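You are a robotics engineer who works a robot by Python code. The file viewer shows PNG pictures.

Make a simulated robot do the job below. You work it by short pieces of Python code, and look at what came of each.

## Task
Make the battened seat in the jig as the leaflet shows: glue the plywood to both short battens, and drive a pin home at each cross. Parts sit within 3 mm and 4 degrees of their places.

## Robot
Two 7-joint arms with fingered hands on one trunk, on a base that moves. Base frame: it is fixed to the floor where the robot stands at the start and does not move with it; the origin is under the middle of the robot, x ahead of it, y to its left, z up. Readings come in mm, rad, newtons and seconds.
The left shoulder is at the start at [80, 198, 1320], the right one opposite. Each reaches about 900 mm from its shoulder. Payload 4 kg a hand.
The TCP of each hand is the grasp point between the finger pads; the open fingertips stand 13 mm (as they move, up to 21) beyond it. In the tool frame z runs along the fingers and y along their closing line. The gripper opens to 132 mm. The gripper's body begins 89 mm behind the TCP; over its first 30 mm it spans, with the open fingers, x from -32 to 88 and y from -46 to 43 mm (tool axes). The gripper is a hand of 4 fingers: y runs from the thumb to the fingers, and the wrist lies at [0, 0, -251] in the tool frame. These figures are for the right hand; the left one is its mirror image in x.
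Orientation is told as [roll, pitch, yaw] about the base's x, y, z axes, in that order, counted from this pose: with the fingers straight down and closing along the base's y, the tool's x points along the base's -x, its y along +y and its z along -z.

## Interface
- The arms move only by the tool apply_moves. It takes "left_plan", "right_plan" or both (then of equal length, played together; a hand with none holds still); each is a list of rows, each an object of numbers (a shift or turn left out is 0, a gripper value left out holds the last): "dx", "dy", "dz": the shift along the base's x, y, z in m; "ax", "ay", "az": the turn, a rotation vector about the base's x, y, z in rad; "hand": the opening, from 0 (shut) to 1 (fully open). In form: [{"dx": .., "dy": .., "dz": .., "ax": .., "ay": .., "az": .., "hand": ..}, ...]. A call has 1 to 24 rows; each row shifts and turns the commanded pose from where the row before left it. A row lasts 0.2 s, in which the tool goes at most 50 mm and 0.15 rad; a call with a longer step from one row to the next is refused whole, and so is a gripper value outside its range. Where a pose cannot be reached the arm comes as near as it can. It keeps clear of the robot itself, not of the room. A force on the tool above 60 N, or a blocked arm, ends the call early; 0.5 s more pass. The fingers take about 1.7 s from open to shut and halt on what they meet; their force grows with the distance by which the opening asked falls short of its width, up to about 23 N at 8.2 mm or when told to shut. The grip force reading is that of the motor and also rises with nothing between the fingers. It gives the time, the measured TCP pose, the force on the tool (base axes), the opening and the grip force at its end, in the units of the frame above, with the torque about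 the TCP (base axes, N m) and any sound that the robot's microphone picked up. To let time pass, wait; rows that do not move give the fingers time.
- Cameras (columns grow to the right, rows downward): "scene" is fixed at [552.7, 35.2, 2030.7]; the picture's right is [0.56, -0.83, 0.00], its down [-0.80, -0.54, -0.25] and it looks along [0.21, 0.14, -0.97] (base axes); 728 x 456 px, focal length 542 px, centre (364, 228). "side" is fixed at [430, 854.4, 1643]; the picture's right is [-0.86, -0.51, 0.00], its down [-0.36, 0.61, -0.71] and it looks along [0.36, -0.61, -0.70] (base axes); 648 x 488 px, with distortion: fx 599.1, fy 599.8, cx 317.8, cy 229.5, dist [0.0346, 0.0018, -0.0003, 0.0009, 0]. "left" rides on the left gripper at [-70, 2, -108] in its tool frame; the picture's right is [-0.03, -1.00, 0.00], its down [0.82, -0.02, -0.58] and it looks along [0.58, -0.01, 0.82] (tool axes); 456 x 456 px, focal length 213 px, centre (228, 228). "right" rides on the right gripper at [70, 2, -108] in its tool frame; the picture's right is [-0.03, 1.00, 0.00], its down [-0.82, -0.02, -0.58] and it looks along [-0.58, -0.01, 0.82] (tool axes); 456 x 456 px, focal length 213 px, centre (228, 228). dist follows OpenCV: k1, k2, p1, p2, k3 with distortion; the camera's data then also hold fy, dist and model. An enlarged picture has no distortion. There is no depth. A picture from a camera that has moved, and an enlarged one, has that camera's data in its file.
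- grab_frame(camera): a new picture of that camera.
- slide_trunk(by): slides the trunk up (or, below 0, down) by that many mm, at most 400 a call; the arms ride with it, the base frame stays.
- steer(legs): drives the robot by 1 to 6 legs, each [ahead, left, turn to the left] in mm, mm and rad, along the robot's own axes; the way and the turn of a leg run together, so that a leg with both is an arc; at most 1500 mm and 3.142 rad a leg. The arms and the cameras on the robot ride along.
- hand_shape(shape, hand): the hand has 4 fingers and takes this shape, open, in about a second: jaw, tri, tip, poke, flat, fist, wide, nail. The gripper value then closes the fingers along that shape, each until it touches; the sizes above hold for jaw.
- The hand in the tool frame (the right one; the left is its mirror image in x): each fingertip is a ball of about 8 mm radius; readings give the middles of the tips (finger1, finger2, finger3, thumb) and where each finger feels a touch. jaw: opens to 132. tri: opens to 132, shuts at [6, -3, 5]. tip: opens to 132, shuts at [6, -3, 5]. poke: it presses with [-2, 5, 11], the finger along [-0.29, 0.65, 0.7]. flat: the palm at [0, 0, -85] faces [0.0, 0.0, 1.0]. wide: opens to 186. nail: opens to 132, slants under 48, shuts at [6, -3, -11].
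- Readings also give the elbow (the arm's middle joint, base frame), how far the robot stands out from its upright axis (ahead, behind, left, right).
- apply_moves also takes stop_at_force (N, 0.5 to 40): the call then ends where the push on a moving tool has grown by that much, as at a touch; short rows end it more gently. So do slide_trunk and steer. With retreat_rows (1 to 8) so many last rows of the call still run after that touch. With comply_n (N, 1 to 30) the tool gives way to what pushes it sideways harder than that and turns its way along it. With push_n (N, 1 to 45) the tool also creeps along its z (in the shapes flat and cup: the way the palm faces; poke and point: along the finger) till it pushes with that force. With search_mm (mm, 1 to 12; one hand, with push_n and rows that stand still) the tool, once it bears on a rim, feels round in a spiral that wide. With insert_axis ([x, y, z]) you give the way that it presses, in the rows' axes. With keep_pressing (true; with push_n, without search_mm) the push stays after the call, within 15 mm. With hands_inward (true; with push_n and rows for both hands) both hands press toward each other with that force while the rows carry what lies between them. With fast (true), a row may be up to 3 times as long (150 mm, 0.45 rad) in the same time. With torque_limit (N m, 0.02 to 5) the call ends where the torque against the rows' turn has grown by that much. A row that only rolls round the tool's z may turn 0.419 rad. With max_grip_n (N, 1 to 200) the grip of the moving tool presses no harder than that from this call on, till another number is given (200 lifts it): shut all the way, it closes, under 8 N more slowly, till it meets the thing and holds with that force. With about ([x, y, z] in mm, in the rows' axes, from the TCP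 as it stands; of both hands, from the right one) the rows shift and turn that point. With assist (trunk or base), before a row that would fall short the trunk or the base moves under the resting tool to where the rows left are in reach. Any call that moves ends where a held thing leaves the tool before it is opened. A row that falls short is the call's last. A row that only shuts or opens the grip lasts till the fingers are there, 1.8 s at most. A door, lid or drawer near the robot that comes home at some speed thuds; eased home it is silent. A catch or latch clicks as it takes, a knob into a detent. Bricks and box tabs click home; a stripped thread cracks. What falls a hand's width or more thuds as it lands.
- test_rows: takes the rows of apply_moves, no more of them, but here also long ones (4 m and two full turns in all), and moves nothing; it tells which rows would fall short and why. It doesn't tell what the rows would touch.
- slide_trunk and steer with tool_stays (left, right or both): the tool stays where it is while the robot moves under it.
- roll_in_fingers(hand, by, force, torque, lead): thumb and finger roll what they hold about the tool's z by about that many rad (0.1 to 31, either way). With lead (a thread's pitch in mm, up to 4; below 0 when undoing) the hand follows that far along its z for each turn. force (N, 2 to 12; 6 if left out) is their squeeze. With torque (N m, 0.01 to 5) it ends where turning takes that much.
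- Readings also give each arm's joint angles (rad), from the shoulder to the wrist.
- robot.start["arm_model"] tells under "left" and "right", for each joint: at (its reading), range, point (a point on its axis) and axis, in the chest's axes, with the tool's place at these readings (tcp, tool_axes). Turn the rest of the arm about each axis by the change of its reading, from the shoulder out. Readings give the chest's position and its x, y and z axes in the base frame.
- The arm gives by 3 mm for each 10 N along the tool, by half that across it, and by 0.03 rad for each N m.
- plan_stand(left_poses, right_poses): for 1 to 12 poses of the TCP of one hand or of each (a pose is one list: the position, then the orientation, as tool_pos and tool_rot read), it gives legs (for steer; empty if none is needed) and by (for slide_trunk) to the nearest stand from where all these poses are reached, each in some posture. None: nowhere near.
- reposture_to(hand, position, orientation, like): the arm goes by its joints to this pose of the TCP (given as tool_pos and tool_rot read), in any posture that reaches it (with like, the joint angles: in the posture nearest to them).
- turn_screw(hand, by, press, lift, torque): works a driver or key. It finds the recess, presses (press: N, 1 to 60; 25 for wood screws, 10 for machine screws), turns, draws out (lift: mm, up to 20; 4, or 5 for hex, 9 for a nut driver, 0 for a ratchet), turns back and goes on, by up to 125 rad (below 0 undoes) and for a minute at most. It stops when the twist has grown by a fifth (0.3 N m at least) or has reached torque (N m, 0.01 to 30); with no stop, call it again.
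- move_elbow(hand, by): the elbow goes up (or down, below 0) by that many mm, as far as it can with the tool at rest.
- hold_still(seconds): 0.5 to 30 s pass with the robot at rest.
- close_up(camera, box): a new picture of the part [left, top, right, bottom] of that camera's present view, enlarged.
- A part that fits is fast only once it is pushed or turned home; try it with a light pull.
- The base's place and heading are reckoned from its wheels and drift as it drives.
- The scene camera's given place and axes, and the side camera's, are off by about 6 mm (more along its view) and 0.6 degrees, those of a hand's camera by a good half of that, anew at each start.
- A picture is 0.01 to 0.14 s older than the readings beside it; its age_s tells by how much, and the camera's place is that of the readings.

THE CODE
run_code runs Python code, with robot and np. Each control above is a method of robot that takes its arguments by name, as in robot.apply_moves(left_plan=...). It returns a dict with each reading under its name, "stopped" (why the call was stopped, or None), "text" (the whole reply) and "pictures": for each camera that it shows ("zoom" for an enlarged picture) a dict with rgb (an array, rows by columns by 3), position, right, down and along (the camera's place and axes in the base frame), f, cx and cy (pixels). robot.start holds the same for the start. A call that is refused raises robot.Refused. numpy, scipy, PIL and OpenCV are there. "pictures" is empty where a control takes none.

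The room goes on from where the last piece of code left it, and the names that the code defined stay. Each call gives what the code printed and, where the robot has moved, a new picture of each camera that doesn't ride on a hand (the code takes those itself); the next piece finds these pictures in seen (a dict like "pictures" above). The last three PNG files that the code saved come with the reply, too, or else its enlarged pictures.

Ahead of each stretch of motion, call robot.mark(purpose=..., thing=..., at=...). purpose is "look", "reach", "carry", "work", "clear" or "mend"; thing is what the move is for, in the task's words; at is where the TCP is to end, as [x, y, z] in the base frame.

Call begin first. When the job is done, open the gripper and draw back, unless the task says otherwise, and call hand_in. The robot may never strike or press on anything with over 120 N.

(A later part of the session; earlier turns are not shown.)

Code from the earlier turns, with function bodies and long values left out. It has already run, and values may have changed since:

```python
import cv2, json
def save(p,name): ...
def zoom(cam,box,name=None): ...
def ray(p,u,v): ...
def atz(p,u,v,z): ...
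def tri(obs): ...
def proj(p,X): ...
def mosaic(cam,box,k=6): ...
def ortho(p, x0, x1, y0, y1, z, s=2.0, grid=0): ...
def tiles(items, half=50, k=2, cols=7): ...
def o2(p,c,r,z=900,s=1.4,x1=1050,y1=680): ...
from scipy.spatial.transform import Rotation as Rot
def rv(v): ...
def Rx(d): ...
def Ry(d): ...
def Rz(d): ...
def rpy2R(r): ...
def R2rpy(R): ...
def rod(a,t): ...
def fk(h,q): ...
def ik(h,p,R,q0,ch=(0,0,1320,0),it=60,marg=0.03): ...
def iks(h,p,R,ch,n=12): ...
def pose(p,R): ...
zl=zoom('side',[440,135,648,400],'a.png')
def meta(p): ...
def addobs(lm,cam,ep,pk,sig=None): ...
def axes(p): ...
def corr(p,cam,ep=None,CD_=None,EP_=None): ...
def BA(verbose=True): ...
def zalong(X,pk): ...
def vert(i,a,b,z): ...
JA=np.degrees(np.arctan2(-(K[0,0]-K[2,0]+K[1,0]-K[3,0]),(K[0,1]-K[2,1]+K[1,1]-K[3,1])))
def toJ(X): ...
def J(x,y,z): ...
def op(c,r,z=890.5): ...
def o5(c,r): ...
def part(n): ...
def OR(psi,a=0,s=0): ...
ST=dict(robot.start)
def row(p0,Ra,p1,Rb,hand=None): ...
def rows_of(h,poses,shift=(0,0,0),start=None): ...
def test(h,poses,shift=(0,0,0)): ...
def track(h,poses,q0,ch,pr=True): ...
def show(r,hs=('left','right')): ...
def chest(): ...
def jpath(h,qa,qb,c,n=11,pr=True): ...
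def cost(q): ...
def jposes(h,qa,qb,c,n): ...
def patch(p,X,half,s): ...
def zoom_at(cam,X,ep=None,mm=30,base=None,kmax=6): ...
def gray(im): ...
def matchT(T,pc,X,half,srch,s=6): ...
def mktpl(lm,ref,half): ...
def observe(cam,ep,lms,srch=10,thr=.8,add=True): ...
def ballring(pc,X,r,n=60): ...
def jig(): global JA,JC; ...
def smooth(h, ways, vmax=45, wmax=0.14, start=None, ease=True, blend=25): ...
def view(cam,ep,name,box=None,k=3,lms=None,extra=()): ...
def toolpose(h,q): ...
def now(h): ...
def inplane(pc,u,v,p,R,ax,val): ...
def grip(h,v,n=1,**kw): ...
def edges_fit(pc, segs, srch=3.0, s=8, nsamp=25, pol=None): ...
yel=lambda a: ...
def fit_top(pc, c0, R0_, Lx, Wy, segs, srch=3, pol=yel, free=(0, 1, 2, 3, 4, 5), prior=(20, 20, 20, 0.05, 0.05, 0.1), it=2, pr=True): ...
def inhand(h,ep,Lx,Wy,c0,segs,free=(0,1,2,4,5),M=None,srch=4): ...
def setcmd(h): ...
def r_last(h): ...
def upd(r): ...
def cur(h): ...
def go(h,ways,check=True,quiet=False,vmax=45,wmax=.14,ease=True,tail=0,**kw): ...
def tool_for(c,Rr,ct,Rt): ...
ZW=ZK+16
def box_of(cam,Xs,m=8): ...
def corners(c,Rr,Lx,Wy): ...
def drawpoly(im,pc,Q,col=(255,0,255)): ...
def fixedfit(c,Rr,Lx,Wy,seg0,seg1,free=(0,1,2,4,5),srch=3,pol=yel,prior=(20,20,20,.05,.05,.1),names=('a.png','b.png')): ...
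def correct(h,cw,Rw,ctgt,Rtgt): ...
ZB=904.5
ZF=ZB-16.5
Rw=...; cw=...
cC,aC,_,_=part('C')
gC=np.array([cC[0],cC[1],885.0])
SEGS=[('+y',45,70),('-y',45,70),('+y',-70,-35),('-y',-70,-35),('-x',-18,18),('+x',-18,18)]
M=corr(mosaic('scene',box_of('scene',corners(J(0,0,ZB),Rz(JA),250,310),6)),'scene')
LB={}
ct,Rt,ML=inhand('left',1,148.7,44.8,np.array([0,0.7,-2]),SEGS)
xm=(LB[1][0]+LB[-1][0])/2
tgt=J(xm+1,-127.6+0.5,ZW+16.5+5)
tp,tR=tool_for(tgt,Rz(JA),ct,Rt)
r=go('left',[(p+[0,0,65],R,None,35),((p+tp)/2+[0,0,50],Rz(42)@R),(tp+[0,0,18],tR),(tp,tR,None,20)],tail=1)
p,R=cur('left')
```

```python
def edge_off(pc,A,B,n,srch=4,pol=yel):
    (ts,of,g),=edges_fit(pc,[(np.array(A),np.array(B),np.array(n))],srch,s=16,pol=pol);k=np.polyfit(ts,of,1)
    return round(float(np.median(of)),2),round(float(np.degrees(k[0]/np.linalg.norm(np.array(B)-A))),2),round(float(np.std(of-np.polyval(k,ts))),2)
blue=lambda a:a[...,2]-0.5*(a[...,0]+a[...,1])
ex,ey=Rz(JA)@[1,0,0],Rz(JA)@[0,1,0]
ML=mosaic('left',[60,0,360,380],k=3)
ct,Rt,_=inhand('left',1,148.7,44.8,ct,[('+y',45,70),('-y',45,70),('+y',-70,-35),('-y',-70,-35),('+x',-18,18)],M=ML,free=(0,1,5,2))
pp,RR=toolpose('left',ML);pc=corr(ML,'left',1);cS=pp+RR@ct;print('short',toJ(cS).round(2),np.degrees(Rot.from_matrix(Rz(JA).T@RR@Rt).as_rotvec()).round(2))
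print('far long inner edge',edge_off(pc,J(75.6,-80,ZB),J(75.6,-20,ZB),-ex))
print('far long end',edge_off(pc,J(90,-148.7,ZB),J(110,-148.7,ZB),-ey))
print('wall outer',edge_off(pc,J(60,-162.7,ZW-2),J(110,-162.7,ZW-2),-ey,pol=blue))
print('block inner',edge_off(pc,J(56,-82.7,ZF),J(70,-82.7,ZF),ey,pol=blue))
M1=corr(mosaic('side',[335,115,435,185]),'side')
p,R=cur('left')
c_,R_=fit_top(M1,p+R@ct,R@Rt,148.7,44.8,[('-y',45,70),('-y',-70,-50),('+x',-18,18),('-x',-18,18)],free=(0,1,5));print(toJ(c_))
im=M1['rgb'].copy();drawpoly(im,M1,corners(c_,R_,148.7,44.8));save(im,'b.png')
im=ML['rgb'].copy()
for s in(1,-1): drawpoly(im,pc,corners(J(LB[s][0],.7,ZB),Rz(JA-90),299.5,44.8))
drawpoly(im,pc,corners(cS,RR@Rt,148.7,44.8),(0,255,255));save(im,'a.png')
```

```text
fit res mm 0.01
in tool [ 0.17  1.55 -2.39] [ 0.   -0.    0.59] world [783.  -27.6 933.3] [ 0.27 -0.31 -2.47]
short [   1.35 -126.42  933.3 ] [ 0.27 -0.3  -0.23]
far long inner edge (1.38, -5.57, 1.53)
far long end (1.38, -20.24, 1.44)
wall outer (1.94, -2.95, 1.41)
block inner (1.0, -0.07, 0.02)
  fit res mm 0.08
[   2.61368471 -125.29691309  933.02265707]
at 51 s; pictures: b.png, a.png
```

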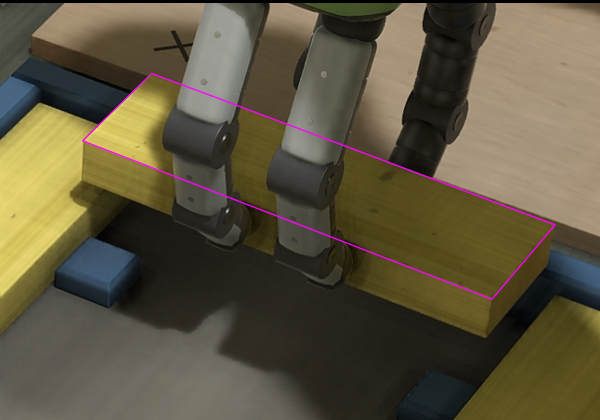

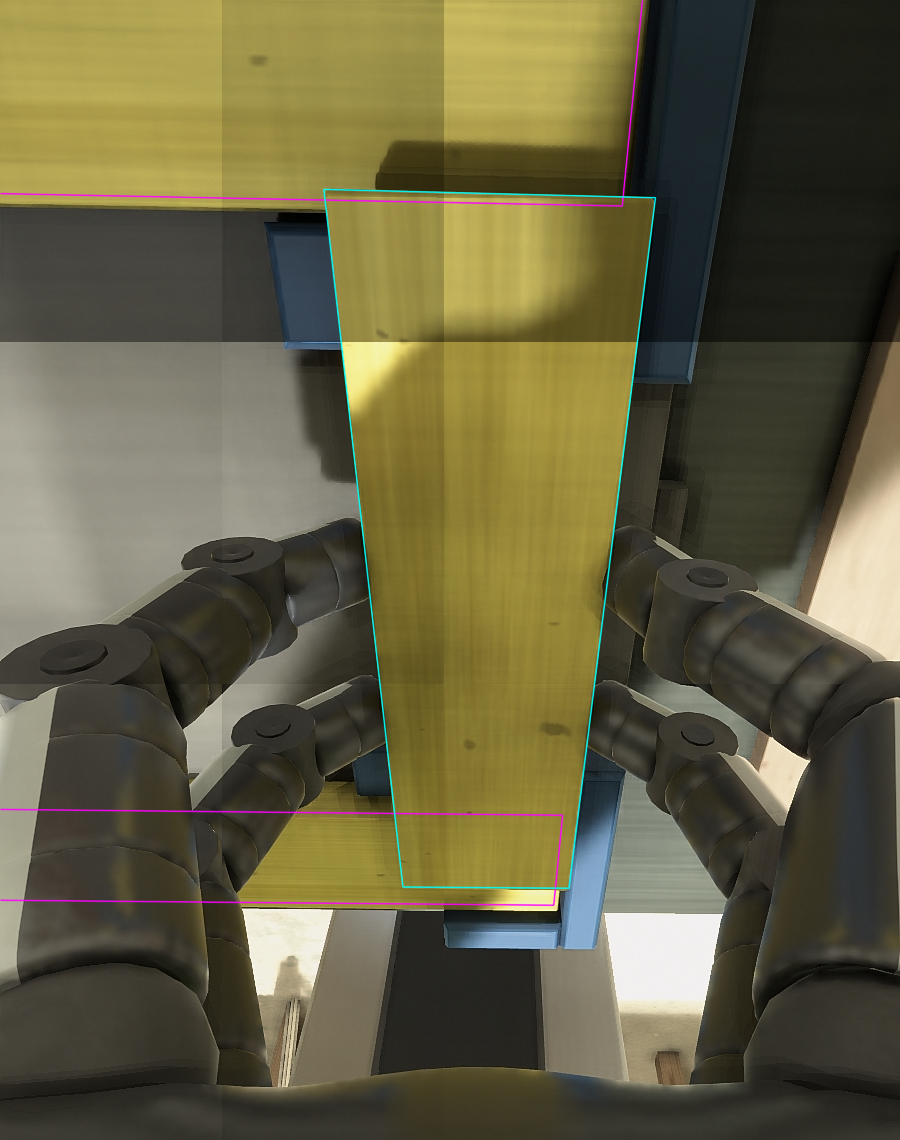

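```python
p,R=cur('left');tR=Rz(0.15)@R;tp=p-2.5*ex-0.8*ey
r=go('left',[(tp-[0,0,4],tR),(tp-[0,0,10.3],tR)],vmax=4,stop_at_force=4)
def one(cam,box): return robot.close_up(camera=cam,box=box)['pictures']['zoom']
def check_short(s,name='a.png'):
    Z=one('left',[120,0,330,210]);pp,RR=toolpose('left',Z);pc=corr(Z,'left',1)
    c_,R_=fit_top(pc,pp+RR@ct,RR@Rt,148.7,44.8,[('+y',40,70),('-y',40,70),('+x',-18,18)],free=(0,1),srch=1.5)
    print('short',toJ(c_).round(2),np.degrees(Rot.from_matrix(Rz(JA).T@RR@Rt).as_rotvec()).round(2))
    print('far long inner edge',edge_off(pc,J(75.6,s*98,ZB),J(75.6,s*72,ZB),-ex))
    print('far long end',edge_off(pc,J(85,s*149.7+1,ZB),J(100,s*149.7+1,ZB),s*ey))
    print('wall outer',edge_off(pc,J(55,s*162.7,ZW-2),J(95,s*162.7,ZW-2),s*ey,pol=blue))
    print('block inner',edge_off(pc,J(56,s*82.7,ZF),J(70,s*82.7,ZF),-s*ey,pol=blue))
    save(cv2.resize(Z['rgb'],None,fx=2,fy=2,interpolation=cv2.INTER_CUBIC),name)
check_short(-1)
M1=corr(one('side',[335,115,435,190]),'side');p,R=cur('left')
c_,R_=fit_top(M1,p+R@ct,R@Rt,148.7,44.8,[('-y',45,70),('-y',-70,-50),('-x',-18,18)],free=(0,1,5));print(toJ(c_));save(M1,'b.png')
```

```text
t 51.8 stopped: None
  left [780.9, -30.8, 921.3] [ 0.3 -0.3 -3.1] F [1.1, 0.6, -0.7] T [-0.01, -0.03, -0.01] gap 39.3 grip 22.4 q [-0.641, -0.321, 1.297, 0.679, 0.67, -2.03, 2.836]
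  >> left joints allow a turn about the tool's z of: [6.109, -0.175]
  cmd [780.7 -30.5 920.3] read-cmd [ 0.2 -0.3  1. ] cam-cmd [-1.1  0.8 -0.3] [ 0.42  0.07 -0.41] meanF None
  fit res mm 0.01
short [  -2.09 -127.22  922.45] [ 0.42 -0.26 -0.14]
far long inner edge (2.25, -8.39, 1.68)
far long end (-0.19, -15.54, 1.08)
wall outer (0.31, -0.19, 0.04)
block inner (2.44, 0.0, 0.03)
  fit res mm 0.04
[   0.24030772 -126.55134661  922.72347393]
at 52 s; pictures: scene, side, a.png, b.png
```

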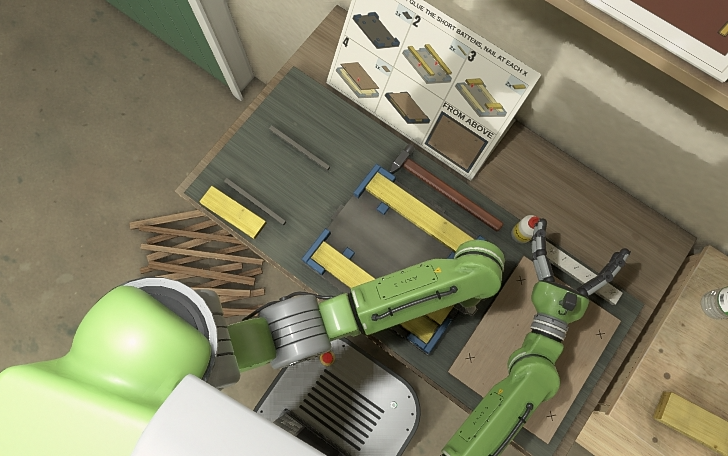

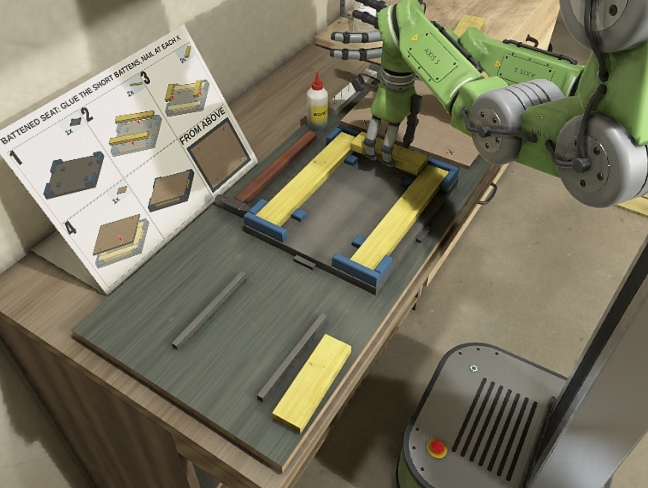

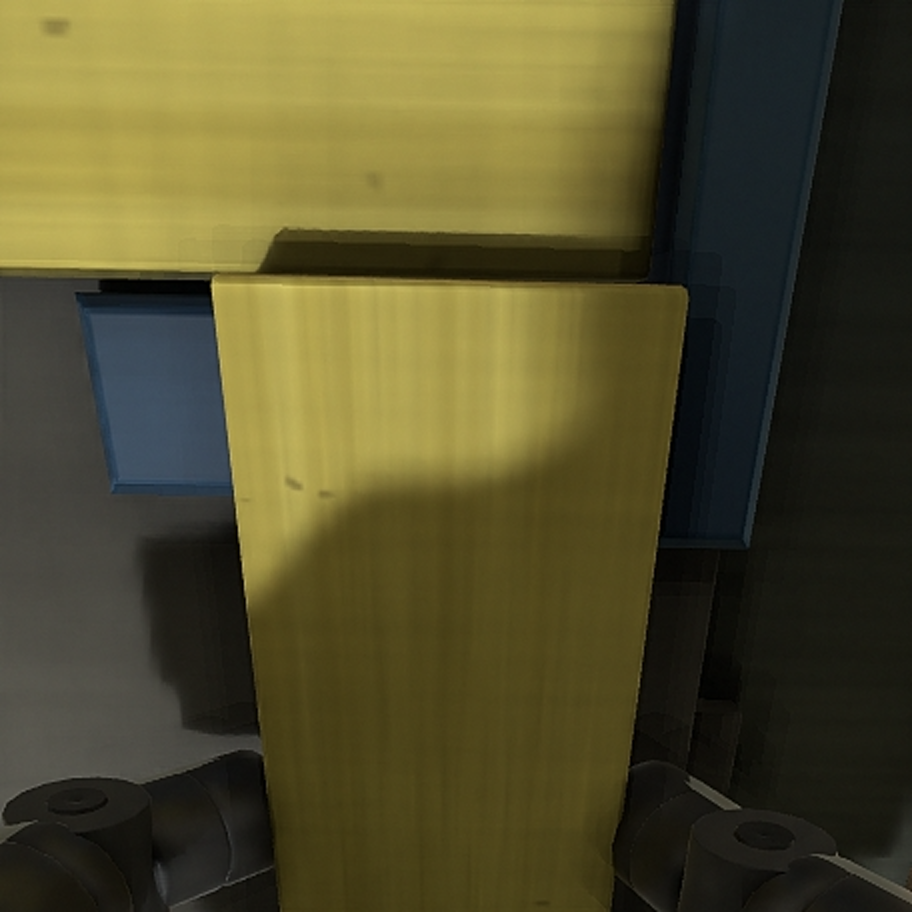

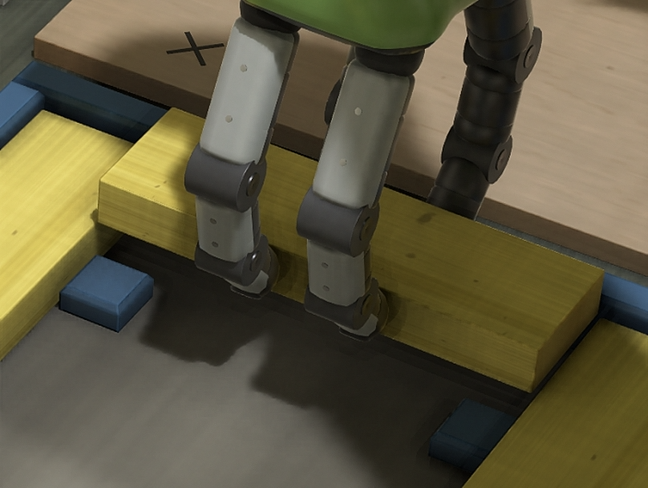

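```python
p,R=cur('left')
r=go('left',[(p-0.3*ey-[0,0,20.3],R)],vmax=3,stop_at_force=6,tail=2)
M1=corr(one('side',[335,115,435,190]),'side');save(M1,'b.png')
```

```text
t 54.0 stopped: None
  left [781.4, -29.4, 902.4] [ 0.2 -0.3 -3.2] F [0.4, 0.1, 3.8] T [-0.01, 0.05, 0.01] gap 39.6 grip 22.7 q [-0.639, -0.302, 1.244, 0.672, 0.639, -1.97, 2.803]
  >> left joints allow a turn about the tool's z of: [5.934, -0.175]
  cmd [780.7 -30.8 900. ] read-cmd [0.7 1.4 2.4] cam-cmd [-0.5  1.8  1.4] [ 0.24 -0.1  -0.49] meanF [0.53, 0.76, 3.99]
at 54 s; pictures: scene, side, b.png
```

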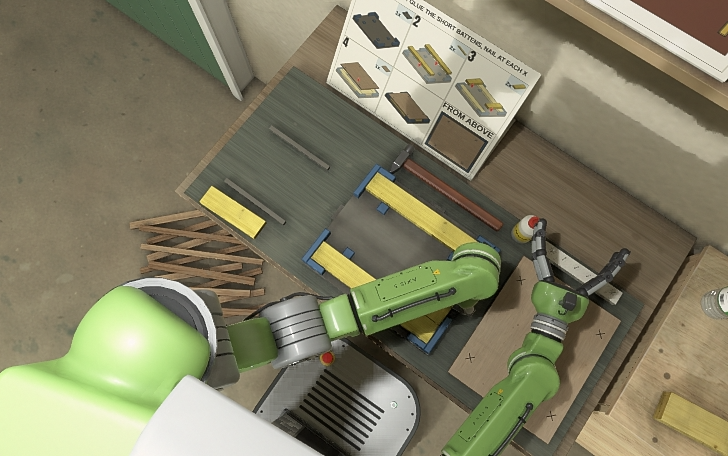

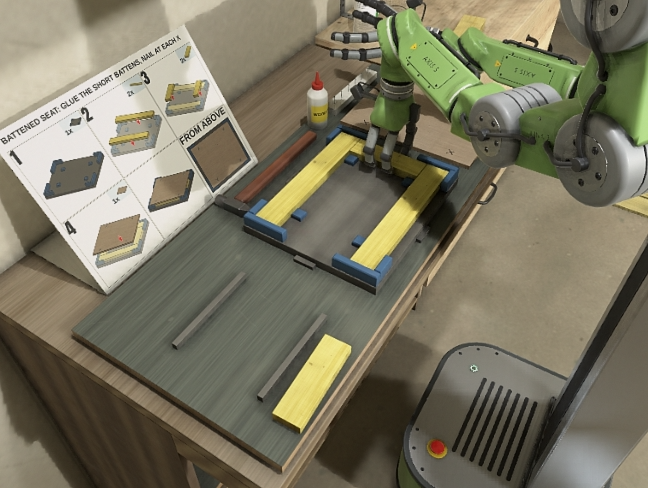

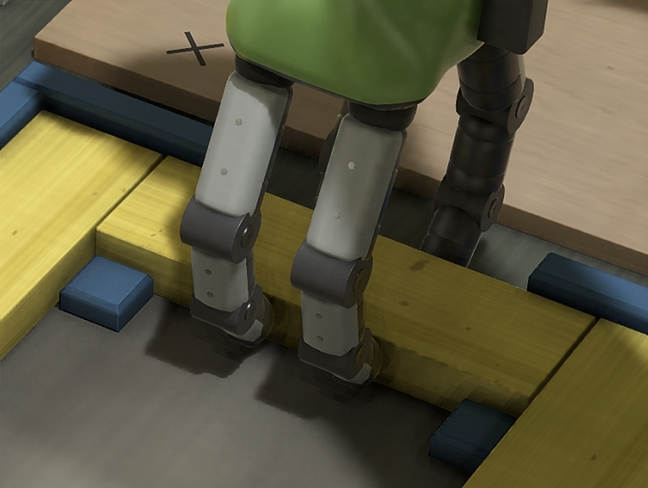

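```python
p,R=cur('left')
robot.mark(purpose='clear',thing='short batten',at=(p+[0,0,50]).tolist())
r=grip('left',0.40)
cD,aD,_,_=part('D');gD=np.array([cD[0]+0.3,cD[1],885.3])
robot.mark(purpose='reach',thing='short batten',at=gD.tolist())
r=go('left',[(p+[0,0,55],R,None,35),((p+gD)/2+[20,0,65],Rz(-43)@R),(gD+[0,-5,45],OR(aD-90)),(gD+[0,0,20],OR(aD-90),None,25)],tail=1)
ct,Rt,ML=inhand('left',1,148.7,44.8,np.array([0,0,17.5]),SEGS)
pp,RR=toolpose('left',ML);pc=corr(ML,'left',1)
save(ortho(pc,620,740,400,540,882,5,10),'a.png');print(pp,pp+RR@ct)
```

```text
t 55.9 stopped: None
  left [781.4, -29.5, 902.1] [ 0.2 -0.3 -3.2] F [-0.9, -0.4, 1.3] T [-0.04, 0.05, -0.01] gap 53.9 grip 0.1 q [-0.639, -0.302, 1.244, 0.672, 0.639, -1.97, 2.803]
  >> left joints allow a turn about the tool's z of: [5.934, -0.175]
  tips [[-17.8, 34.1, 4.7], [18.3, 34.2, 4.7], [18.2, -37.0, 5.2], [-19.2, -34.8, 4.9]] [('left_touch', [None, None, [20.9, -37.3, 14.1], None])]
t 58.7 stopped: stopped in row 10 (left hand): the arm was blocked (arm near the robot's body); the commanded pose is now the measured one
  left [739.0, 217.1, 958.7] [ -0.3  -0.7 -46.2] F [-0.1, 0.6, 0.0] T [0.02, 0.04, -0.01] gap 53.5 grip 0.0 q [0.016, -0.85, 1.358, 1.332, 0.866, -2.318, 1.606]
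  >> left joints allow a turn about the tool's z of: [5.061, -1.396] | stops so far: 1 | stopped in row 10 (left hand): the arm was blocked (arm near the robot's body); the commanded pose is now the measured one
  cmd [739.7 217.3 957.9] read-cmd [-0.7 -0.2  0.8] cam-cmd [ 0.7  0.2 -0.8] [ 0.01 -0.03  0.05] meanF None
  fit res mm 0.67
in tool [-0.97  0.12  8.02] [ 0.02 -7.   -0.2 ] world [741.2 216.8 949.1] [ -3.3   -7.21 -46.27]
[740.37169215 217.54379294 957.10891161] [741.17220675 216.83607169 949.10398361]
at 59 s; pictures: scene, side, a.png
```

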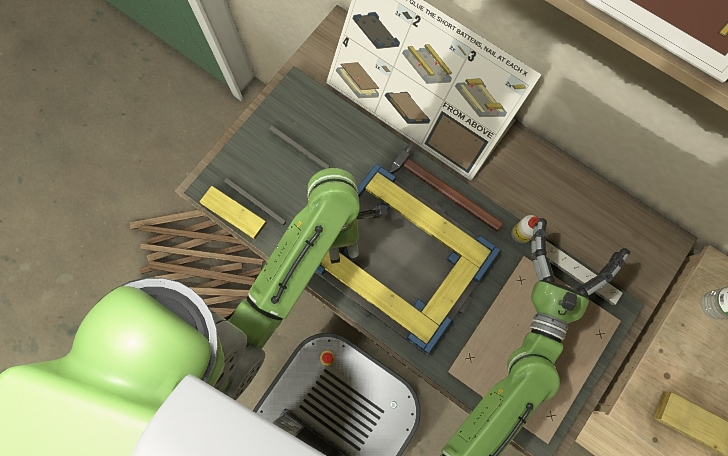

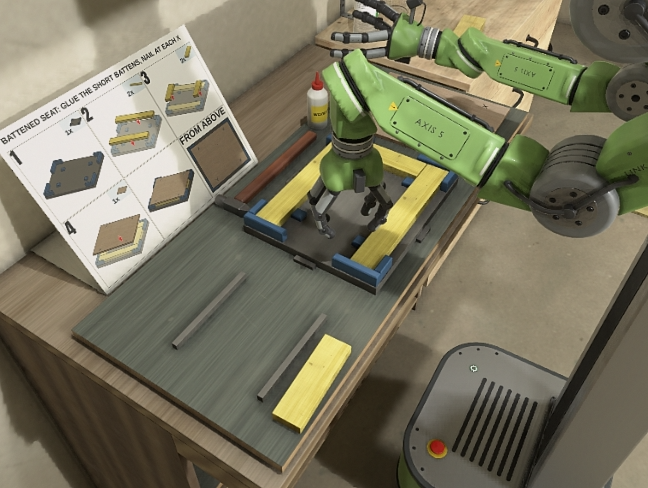

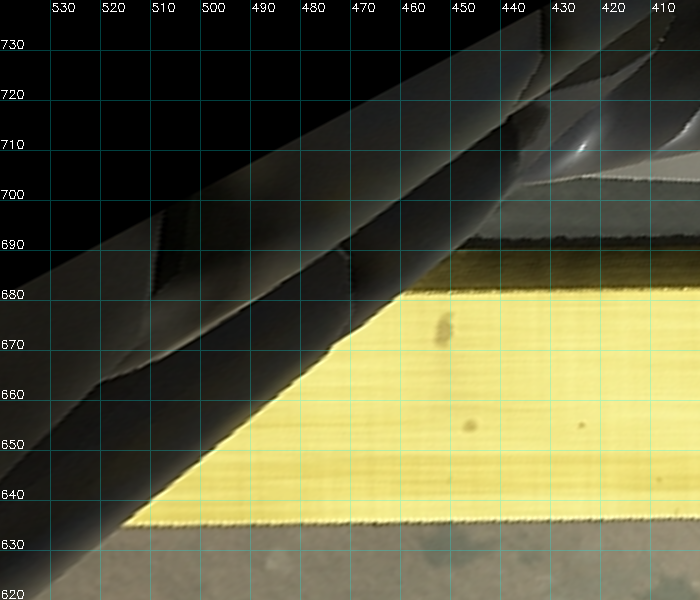

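```python
print(ST['left_elbow'])
c=chest();p,R=cur('left');q=np.array(ST['left_joint angles'])
for j2 in(-0.85,-0.7,-0.55,-0.4,-0.3):
    qq=q.copy()
    for _ in range(30): qq[1]=j2;qq,e1,e2=ik('left',p,R,qq,c)
    print(qq.round(2),(fk('left',qq)[2][3]+c[:3]).round())
r=show(robot.move_elbow(hand='left',by=-40),('left',));print(ST['left_elbow'])
```

```text
[434.6, 216.5, 1162.4]
[ 0.02 -0.85  1.38  1.3   0.86 -2.3   1.59] [ 434.  215. 1166.]
[ 0.02 -0.7   1.14  1.48  0.98 -2.47  1.72] [ 439.  215. 1138.]
[ 0.02 -0.56  0.9   1.66  1.12 -2.65  1.86] [ 446.  215. 1115.]
[ 0.02 -0.43  0.69  1.8   1.28 -2.83  2.02] [ 452.  215. 1098.]
[ 0.02 -0.43  0.69  1.8   1.28 -2.83  2.02] [ 452.  215. 1098.]
t 59.5 stopped: None
  left [738.9, 217.4, 958.4] [ -0.2  -0.7 -46.2] F [-0.6, -0.2, -0.1] T [-0.03, -0.02, -0.01] gap 53.5 grip 0.1 q [0.016, -0.834, 1.337, 1.356, 0.888, -2.351, 1.628]
  >> stops so far: 1
[436.4, 215.5, 1158.6]
at 60 s; pictures: scene, side
```

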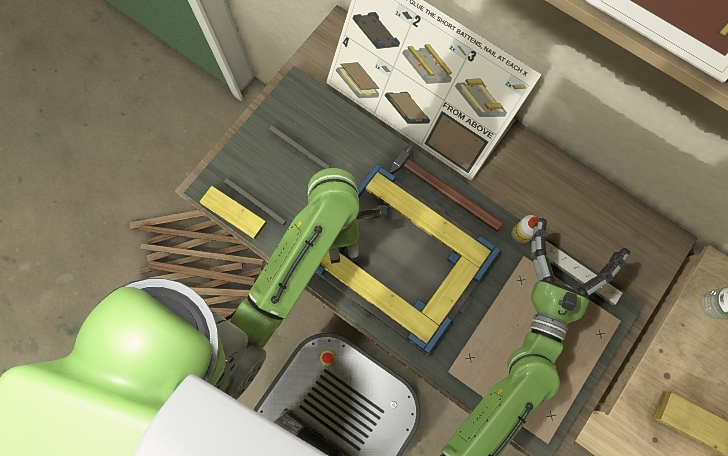

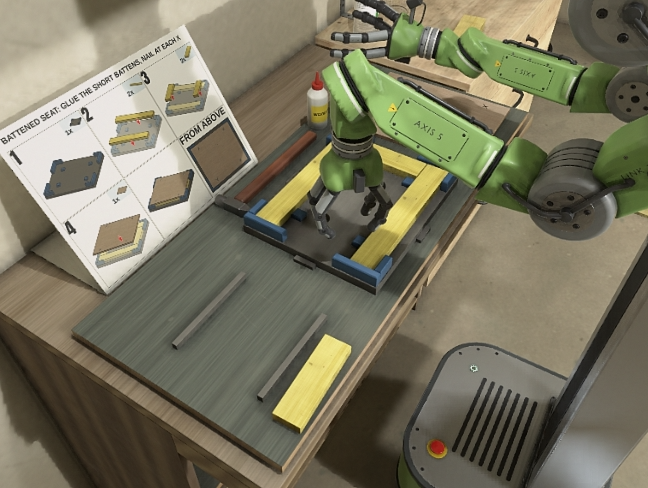

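```python
p,R=cur('left')
ways=[([790,280,945],OR(-60)),([770,380,935],OR(-75)),([705,450,925],OR(aD-90)),(gD+[0,0,22],OR(aD-90),None,20)]
track('left',ways,ST['left_joint angles'],chest())
robot.mark(purpose='reach',thing='short batten',at=gD.tolist())
r=go('left',ways,vmax=35,tail=1)
if not r['stopped']:
    ct,Rt,ML=inhand('left',1,148.7,44.8,np.array([0,0,19.5]),SEGS)
    pp,RR=toolpose('left',ML);pc=corr(ML,'left',1)
    save(ortho(pc,620,740,400,540,882,5,10),'a.png');print(pp,pp+RR@ct)
```

```text
[790 280 945] [ 0.19 -0.52  1.18  1.19  0.88 -2.35  1.21] err 0.0/0.0 elb [ 492.  223. 1146.]
[770 380 935] [ 0.47 -0.41  1.04  1.22  0.89 -2.37  0.68] err 0.0/0.0 elb [ 500.  243. 1134.]
[705 450 925] [ 0.74 -0.41  0.94  1.34  0.9  -2.38  0.18] err 0.0/0.0 elb [ 481.  247. 1121.]
[662. 460. 907.] [ 0.85 -0.47  0.88  1.42  0.86 -2.33  0.03] err 0.0/0.0 elb [ 461.  232. 1113.]
t 63.1 stopped: None
  left [662.5, 459.1, 907.8] [  0.    0.1 -89.1] F [-0.2, 0.3, 0.2] T [0.01, -0.01, -0.01] gap 53.5 grip 0.1 q [0.846, -0.531, 0.969, 1.367, 0.819, -2.265, -0.012]
  >> left joints allow a turn about the tool's z of: [3.142, -3.142] | stops so far: 1
  cmd [662.  460.  907.3] read-cmd [ 0.5 -0.9  0.5] cam-cmd [ 0.7  0.5 -0.1] [-0.04 -0.03  0.02] meanF None
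  fit res mm 0.00
in tool [ 2.61  0.02 20.21] [-0.    0.09 -0.1 ] world [662.7 463.1 887. ] [  0.06   0.01 -89.19]
[662.73182541 460.48860293 907.21719901] [662.72307843 463.07853513 887.00529764]
at 63 s; pictures: scene, side, a.png
```

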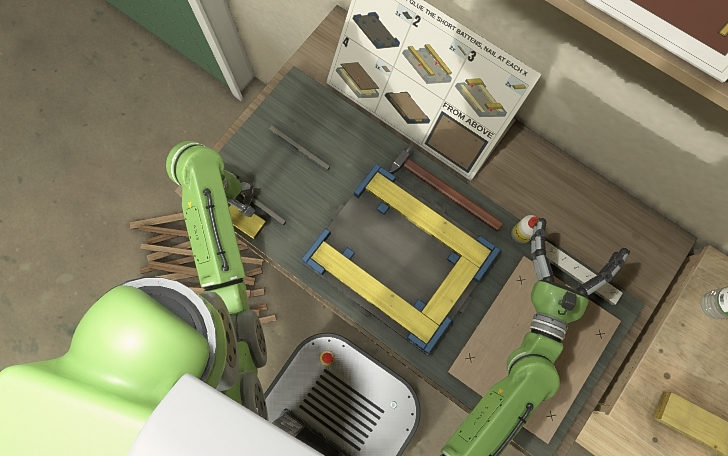

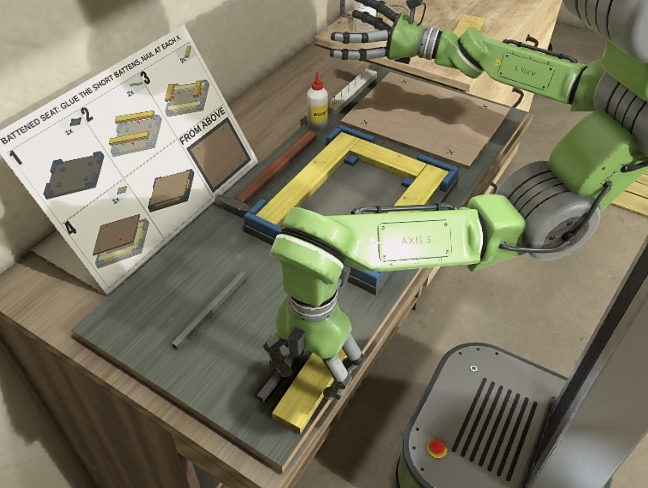

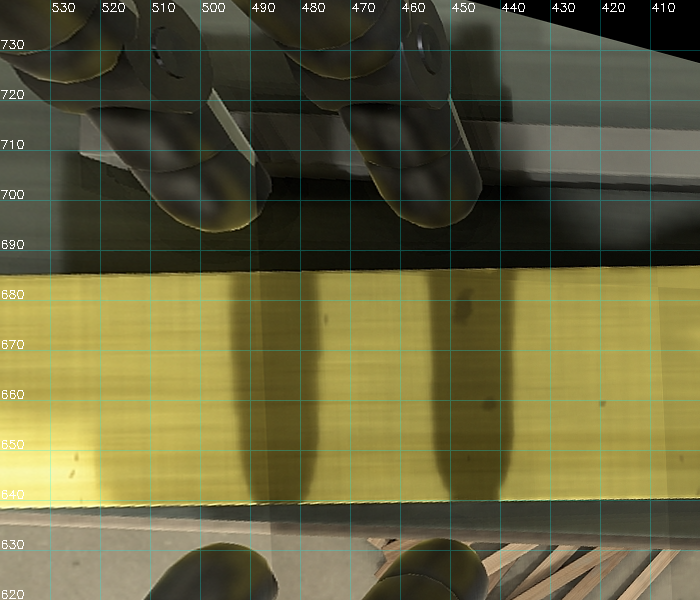

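```python
p,R=cur('left')
r=go('left',[(p+[-1.4,1.5,-8],R),(p+[-1.4,1.5,-21.5],R)],vmax=5,stop_at_force=4)
assert not r['stopped']
r=grip('left',0.0)
ct,Rt,ML=inhand('left',1,148.7,44.8,np.array([1,1.2,-1.5]),SEGS)
tgt=J(xm,127.6,ZW+16.5+4);tp,tR=tool_for(tgt,Rz(JA),ct,Rt)
p,R=cur('left')
robot.mark(purpose='carry',thing='short batten',at=(tp-[0,0,28]).tolist())
r=go('left',[(p+[4,0,32],R,None,25),([735,425,945],Rz(20)@R),([790,320,950],Rz(55)@R),(tp+[0,0,14],tR),(tp,tR,None,20)],vmax=35,tail=1)
if not r['stopped']:
    check_short(1)
    p,R=cur('left');print(toJ(p+R@ct))
    M1=corr(one('side',[245,185,375,285]),'side')
    c_,R_=fit_top(M1,p+R@ct,R@Rt,148.7,44.8,[('-y',45,70),('-y',-70,-50),('+y',45,70),('+y',-70,-50),('-x',-18,18),('+x',-18,18)],free=(0,1,5));print(toJ(c_),np.degrees(Rot.from_matrix(Rz(JA).T@R_).as_rotvec()).round(2))
    im=M1['rgb'].copy();drawpoly(im,M1,corners(c_,R_,148.7,44.8));save(im,'b.png')
```

```text
t 64.7 stopped: None
  left [660.0, 461.2, 884.8] [  0.1   0.1 -89.1] F [-0.8, 0.7, 0.6] T [0.02, 0.0, 0.0] gap 53.1 grip 0.1 q [0.857, -0.503, 0.901, 1.353, 0.766, -2.18, -0.075]
  >> left joints allow a turn about the tool's z of: [2.967, -3.142] | stops so far: 1
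  cmd [660.6 461.5 885.8] read-cmd [-0.6 -0.3 -1. ] cam-cmd [-0.1  0.5 -0.6] [-0.01 -0.07  0.09] meanF None
t 65.8 stopped: None
  left [660.0, 460.9, 884.4] [  0.    0.1 -89.1] F [0.0, -0.2, -0.4] T [0.01, 0.01, -0.03] gap 40.0 grip 23.1 q [0.857, -0.503, 0.901, 1.353, 0.764, -2.18, -0.075]
  >> left joints allow a turn about the tool's z of: [2.967, -3.142] | stops so far: 1
  tips [[-18.3, 27.3, 4.5], [18.0, 28.1, 5.1], [19.0, -27.0, 4.7], [-18.7, -28.0, 5.3]] [('left_touch', [[-17.7, 22.4, 5.1], [18.5, 22.7, 4.6], [17.9, -22.0, 4.8], [-19.5, -23.2, 4.4]])]
  fit res mm 0.00
in tool [ 0.49  0.57 -2.51] [ 0.    0.23 -0.58] world [661.1 462.3 887.2] [  0.2    0.13 -89.6 ]
t 69.1 stopped: None
  left [792.1, 223.8, 929.6] [-0.1 -0.1 -2.1] F [-0.4, -0.6, -0.4] T [0.0, -0.01, 0.02] gap 39.9 grip 22.6 q [0.024, -0.644, 1.367, 1.011, 0.744, -2.145, 2.257]
  >> left joints allow a turn about the tool's z of: [5.585, -0.873] | stops so far: 1
  cmd [792.4 225.7 929.8] read-cmd [-0.3 -1.9 -0.2] cam-cmd [ 1.4 -0.7 -0.1] [ 0.01  0.16 -0.28] meanF None
  fit res mm 0.00
short [  1.91 127.22 932.19] [ 0.01  0.16 -0.28]
far long inner edge (-0.06, 0.57, 0.14)
far long end (0.5, 0.02, 0.03)
wall outer (1.69, 0.11, 0.08)
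block inner (1.12, -1.29, 0.08)
[  0.35173702 127.6        932.328923  ]
  fit res mm 0.09
[  0.40507967 127.52602367 932.328923  ] [-0.   -0.   -0.09]
at 69 s; pictures: scene, side, a.png, b.png
```

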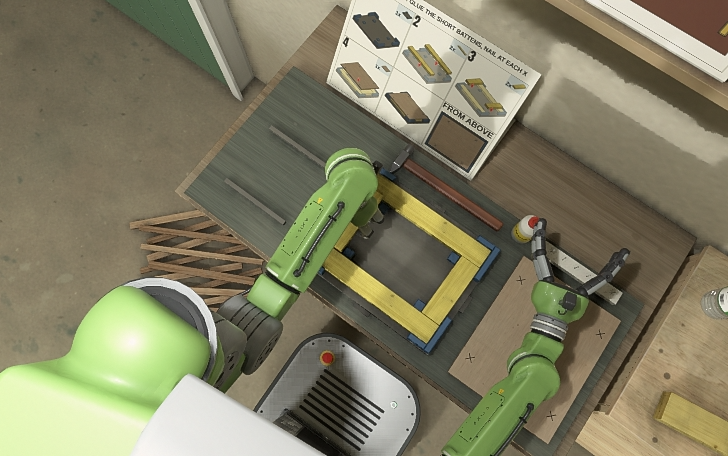

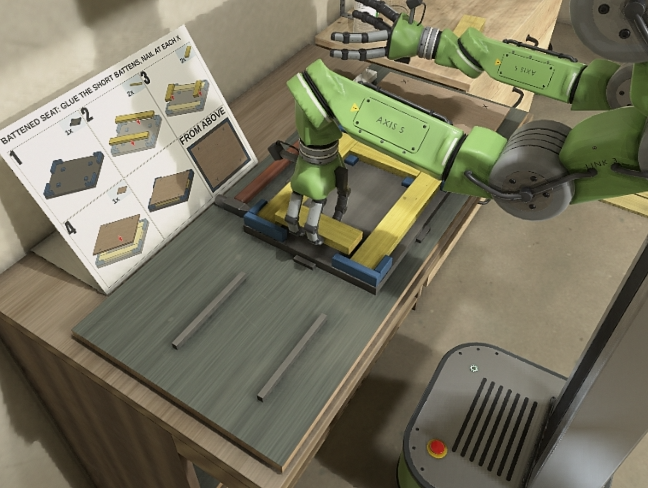

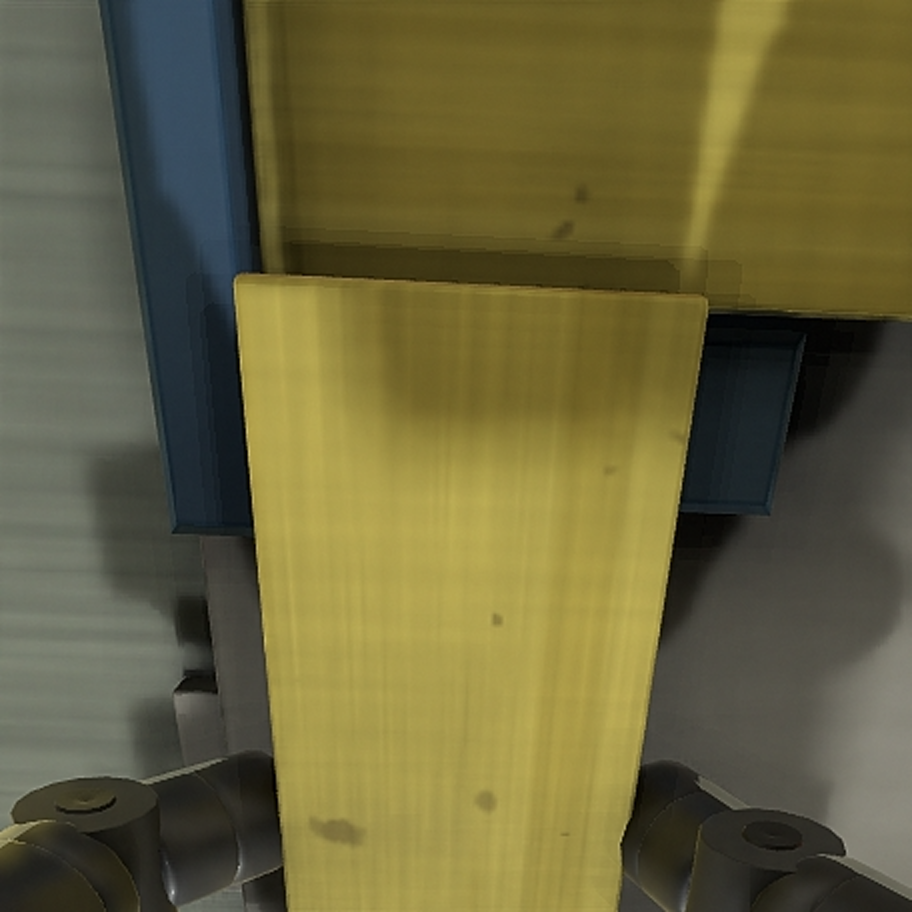

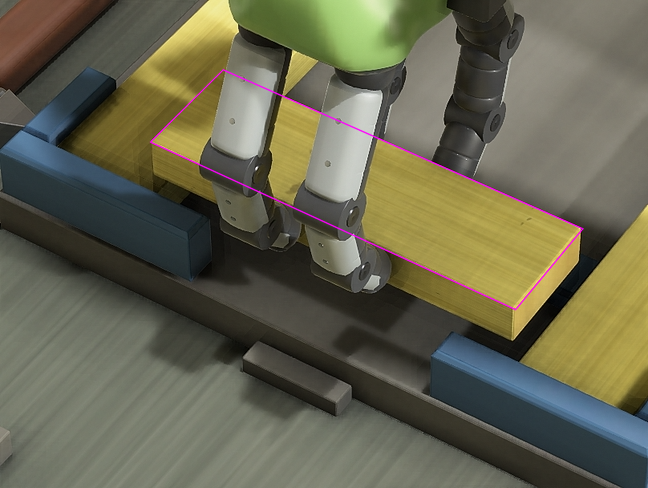

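```python
p,R=cur('left');tR=Rz(0.2)@R;tp=p-1.1*ex+0.3*ey
r=go('left',[(tp-[0,0,4],tR),(tp-[0,0,29.8],tR)],vmax=3.5,stop_at_force=6,tail=2)
M1=corr(one('side',[245,195,375,295]),'side');save(M1,'b.png')
```

```text
t 71.9 stopped: stopped in row 12 (left hand): the force on the tool changed by as much as was asked; the commanded pose now lies on the row's line, as far along as the tool got
  left [790.8, 225.3, 903.2] [-0.1 -0.1 -1.4] F [-1.7, -0.2, 2.1] T [0.04, 0.0, 0.02] gap 40.1 grip 22.6 q [0.026, -0.611, 1.292, 0.993, 0.691, -2.054, 2.21]
  >> left joints allow a turn about the tool's z of: [5.411, -0.873] | stops so far: 1 | stopped in row 12 (left hand): the force on the tool changed by as much as was asked; the commanded pose now lies on the row's line, as far along as the tool got
  cmd [791.9 225.3 902.4] read-cmd [-1.1  0.   0.8] cam-cmd [ 1.1 -0.  -0.8] [-0.01 -0.04  0.02] meanF [-0.52, -0.14, 5.04]
at 72 s; pictures: scene, side, b.png
```

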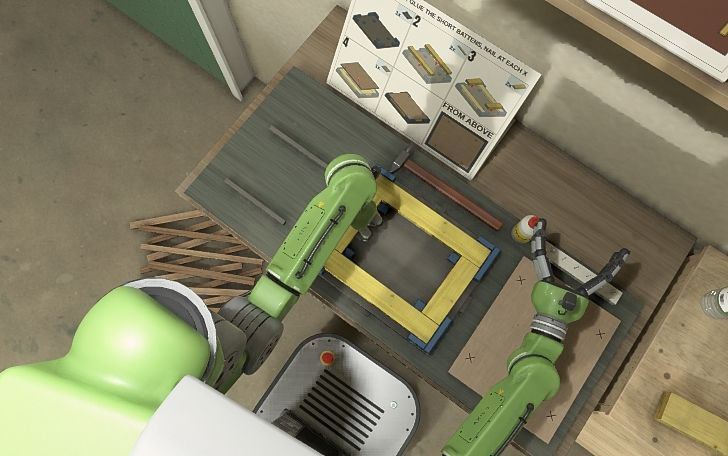

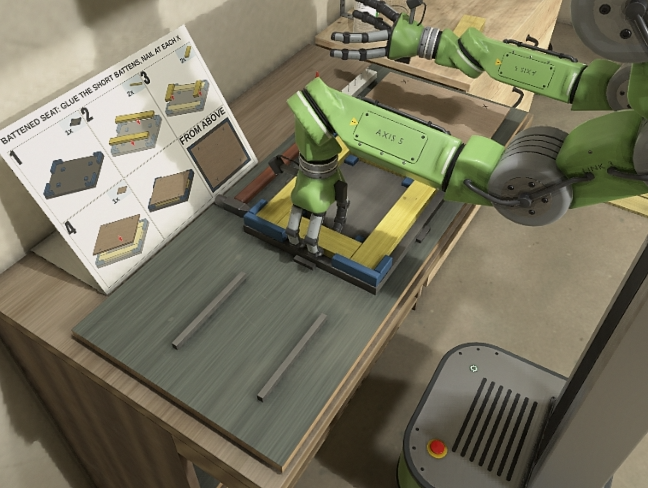

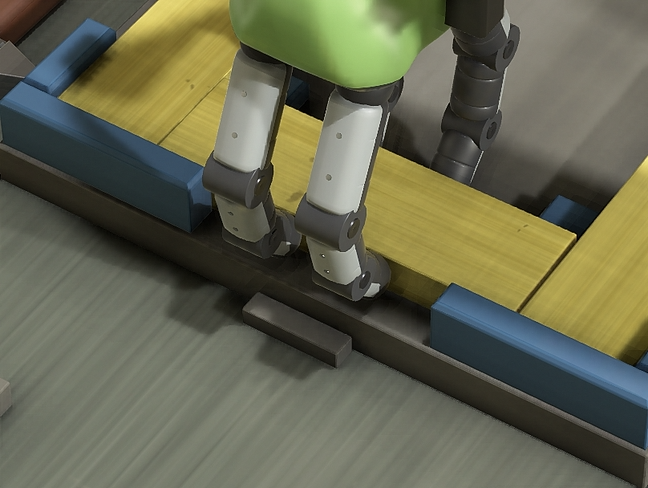

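```python
p,R=cur('left')
robot.mark(purpose='clear',thing='short batten',at=[810,380,1060])
r=grip('left',0.42)
r=go('left',[(p+[0,0,45],R,None,30),([810,380,1060],OR(-20),0.62)],vmax=40)
p0=np.array(robot.start['left_tool_pos']);Rs=rpy2R(robot.start['left_tool_rot']);pc=corr(zl,'side')
for n,uv,y in (('box top out',(531,263),10),('box bot out',(513,307),10),('box top in',(503,254),10),('cam far',(305,197),3),('cam low',(322,231),3),('cam top',(322,188),3),('flange',(516,228),0),('flange',(413,195),0),('wrist',(428,62),0)): print(n,inplane(pc,*uv,p0,Rs,1,y).round())
M=corr(mosaic('scene',box_of('scene',corners(J(0,0,ZB),Rz(JA),250,310),6)),'scene')
im=ortho(M,640,940,-80,280,ZB,3.5);save(im,'a.png')
for s in(1,-1):
    c_,R_=fit_top(M,J(s*97.6,0.5,ZB),Rz(JA-90),299.5,44.8,[('+y',-100,100),('-y',-70,70)],free=(1,5),srch=2,pr=False);print('long',toJ(c_).round(2))
    c_,R_=fit_top(M,J(0.3,s*127.4,ZB),Rz(JA),148.7,44.8,[('+y' if s>0 else '-y',-40,40)],free=(1,5),srch=2,pr=False);print('short',toJ(c_).round(2),np.degrees(Rot.from_matrix(Rz(JA).T@R_).as_rotvec()).round(2))
```

```text
t 73.3 stopped: None
  left [790.7, 225.5, 902.8] [-0.1 -0.1 -1.4] F [0.2, -0.4, 0.2] T [-0.02, 0.03, 0.02] gap 56.2 grip 0.0 q [0.028, -0.614, 1.292, 0.995, 0.691, -2.054, 2.21]
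  >> left joints allow a turn about the tool's z of: [5.411, -0.873] | stops so far: 1
  tips [[-17.4, 37.3, 5.2], [18.1, 36.3, 5.4], [18.1, -36.2, 5.5], [-18.9, -35.7, 5.5]] []
t 75.4 stopped: None
  left [811.3, 381.1, 1060.5] [  0.1  -0.2 -20.2] F [-0.1, 1.0, 0.5] T [0.0, 0.01, 0.02] gap 79.0 grip 0.0 q [0.426, -0.405, 1.604, 0.791, 1.087, -2.627, 1.881]
  >> left joints allow a turn about the tool's z of: [5.061, -1.047] | stops so far: 1
  cmd [ 810.  380. 1060.] read-cmd [1.3 1.1 0.5] cam-cmd [ 1.7  1.7 -0.4] [ 0.1  -0.24 -0.12] meanF None
box top out [  51.   10. -151.]
box bot out [  54.   10. -110.]
box top in [  35.   10. -149.]
cam far [ -87.    3. -128.]
cam low [ -70.    3. -104.]
cam top [ -78.    3. -141.]
flange [  36.    0. -164.]
flange [ -24.    0. -160.]
wrist [ -41.    0. -258.]
long [ 98.04   0.5  904.5 ]
short [  0.3  126.92 904.5 ] [0.   0.   0.32]
long [-97.33   0.5  904.5 ]
short [   0.3  -127.27  904.5 ] [ 0.    0.   -0.36]
at 75 s; pictures: scene, side, a.png
```

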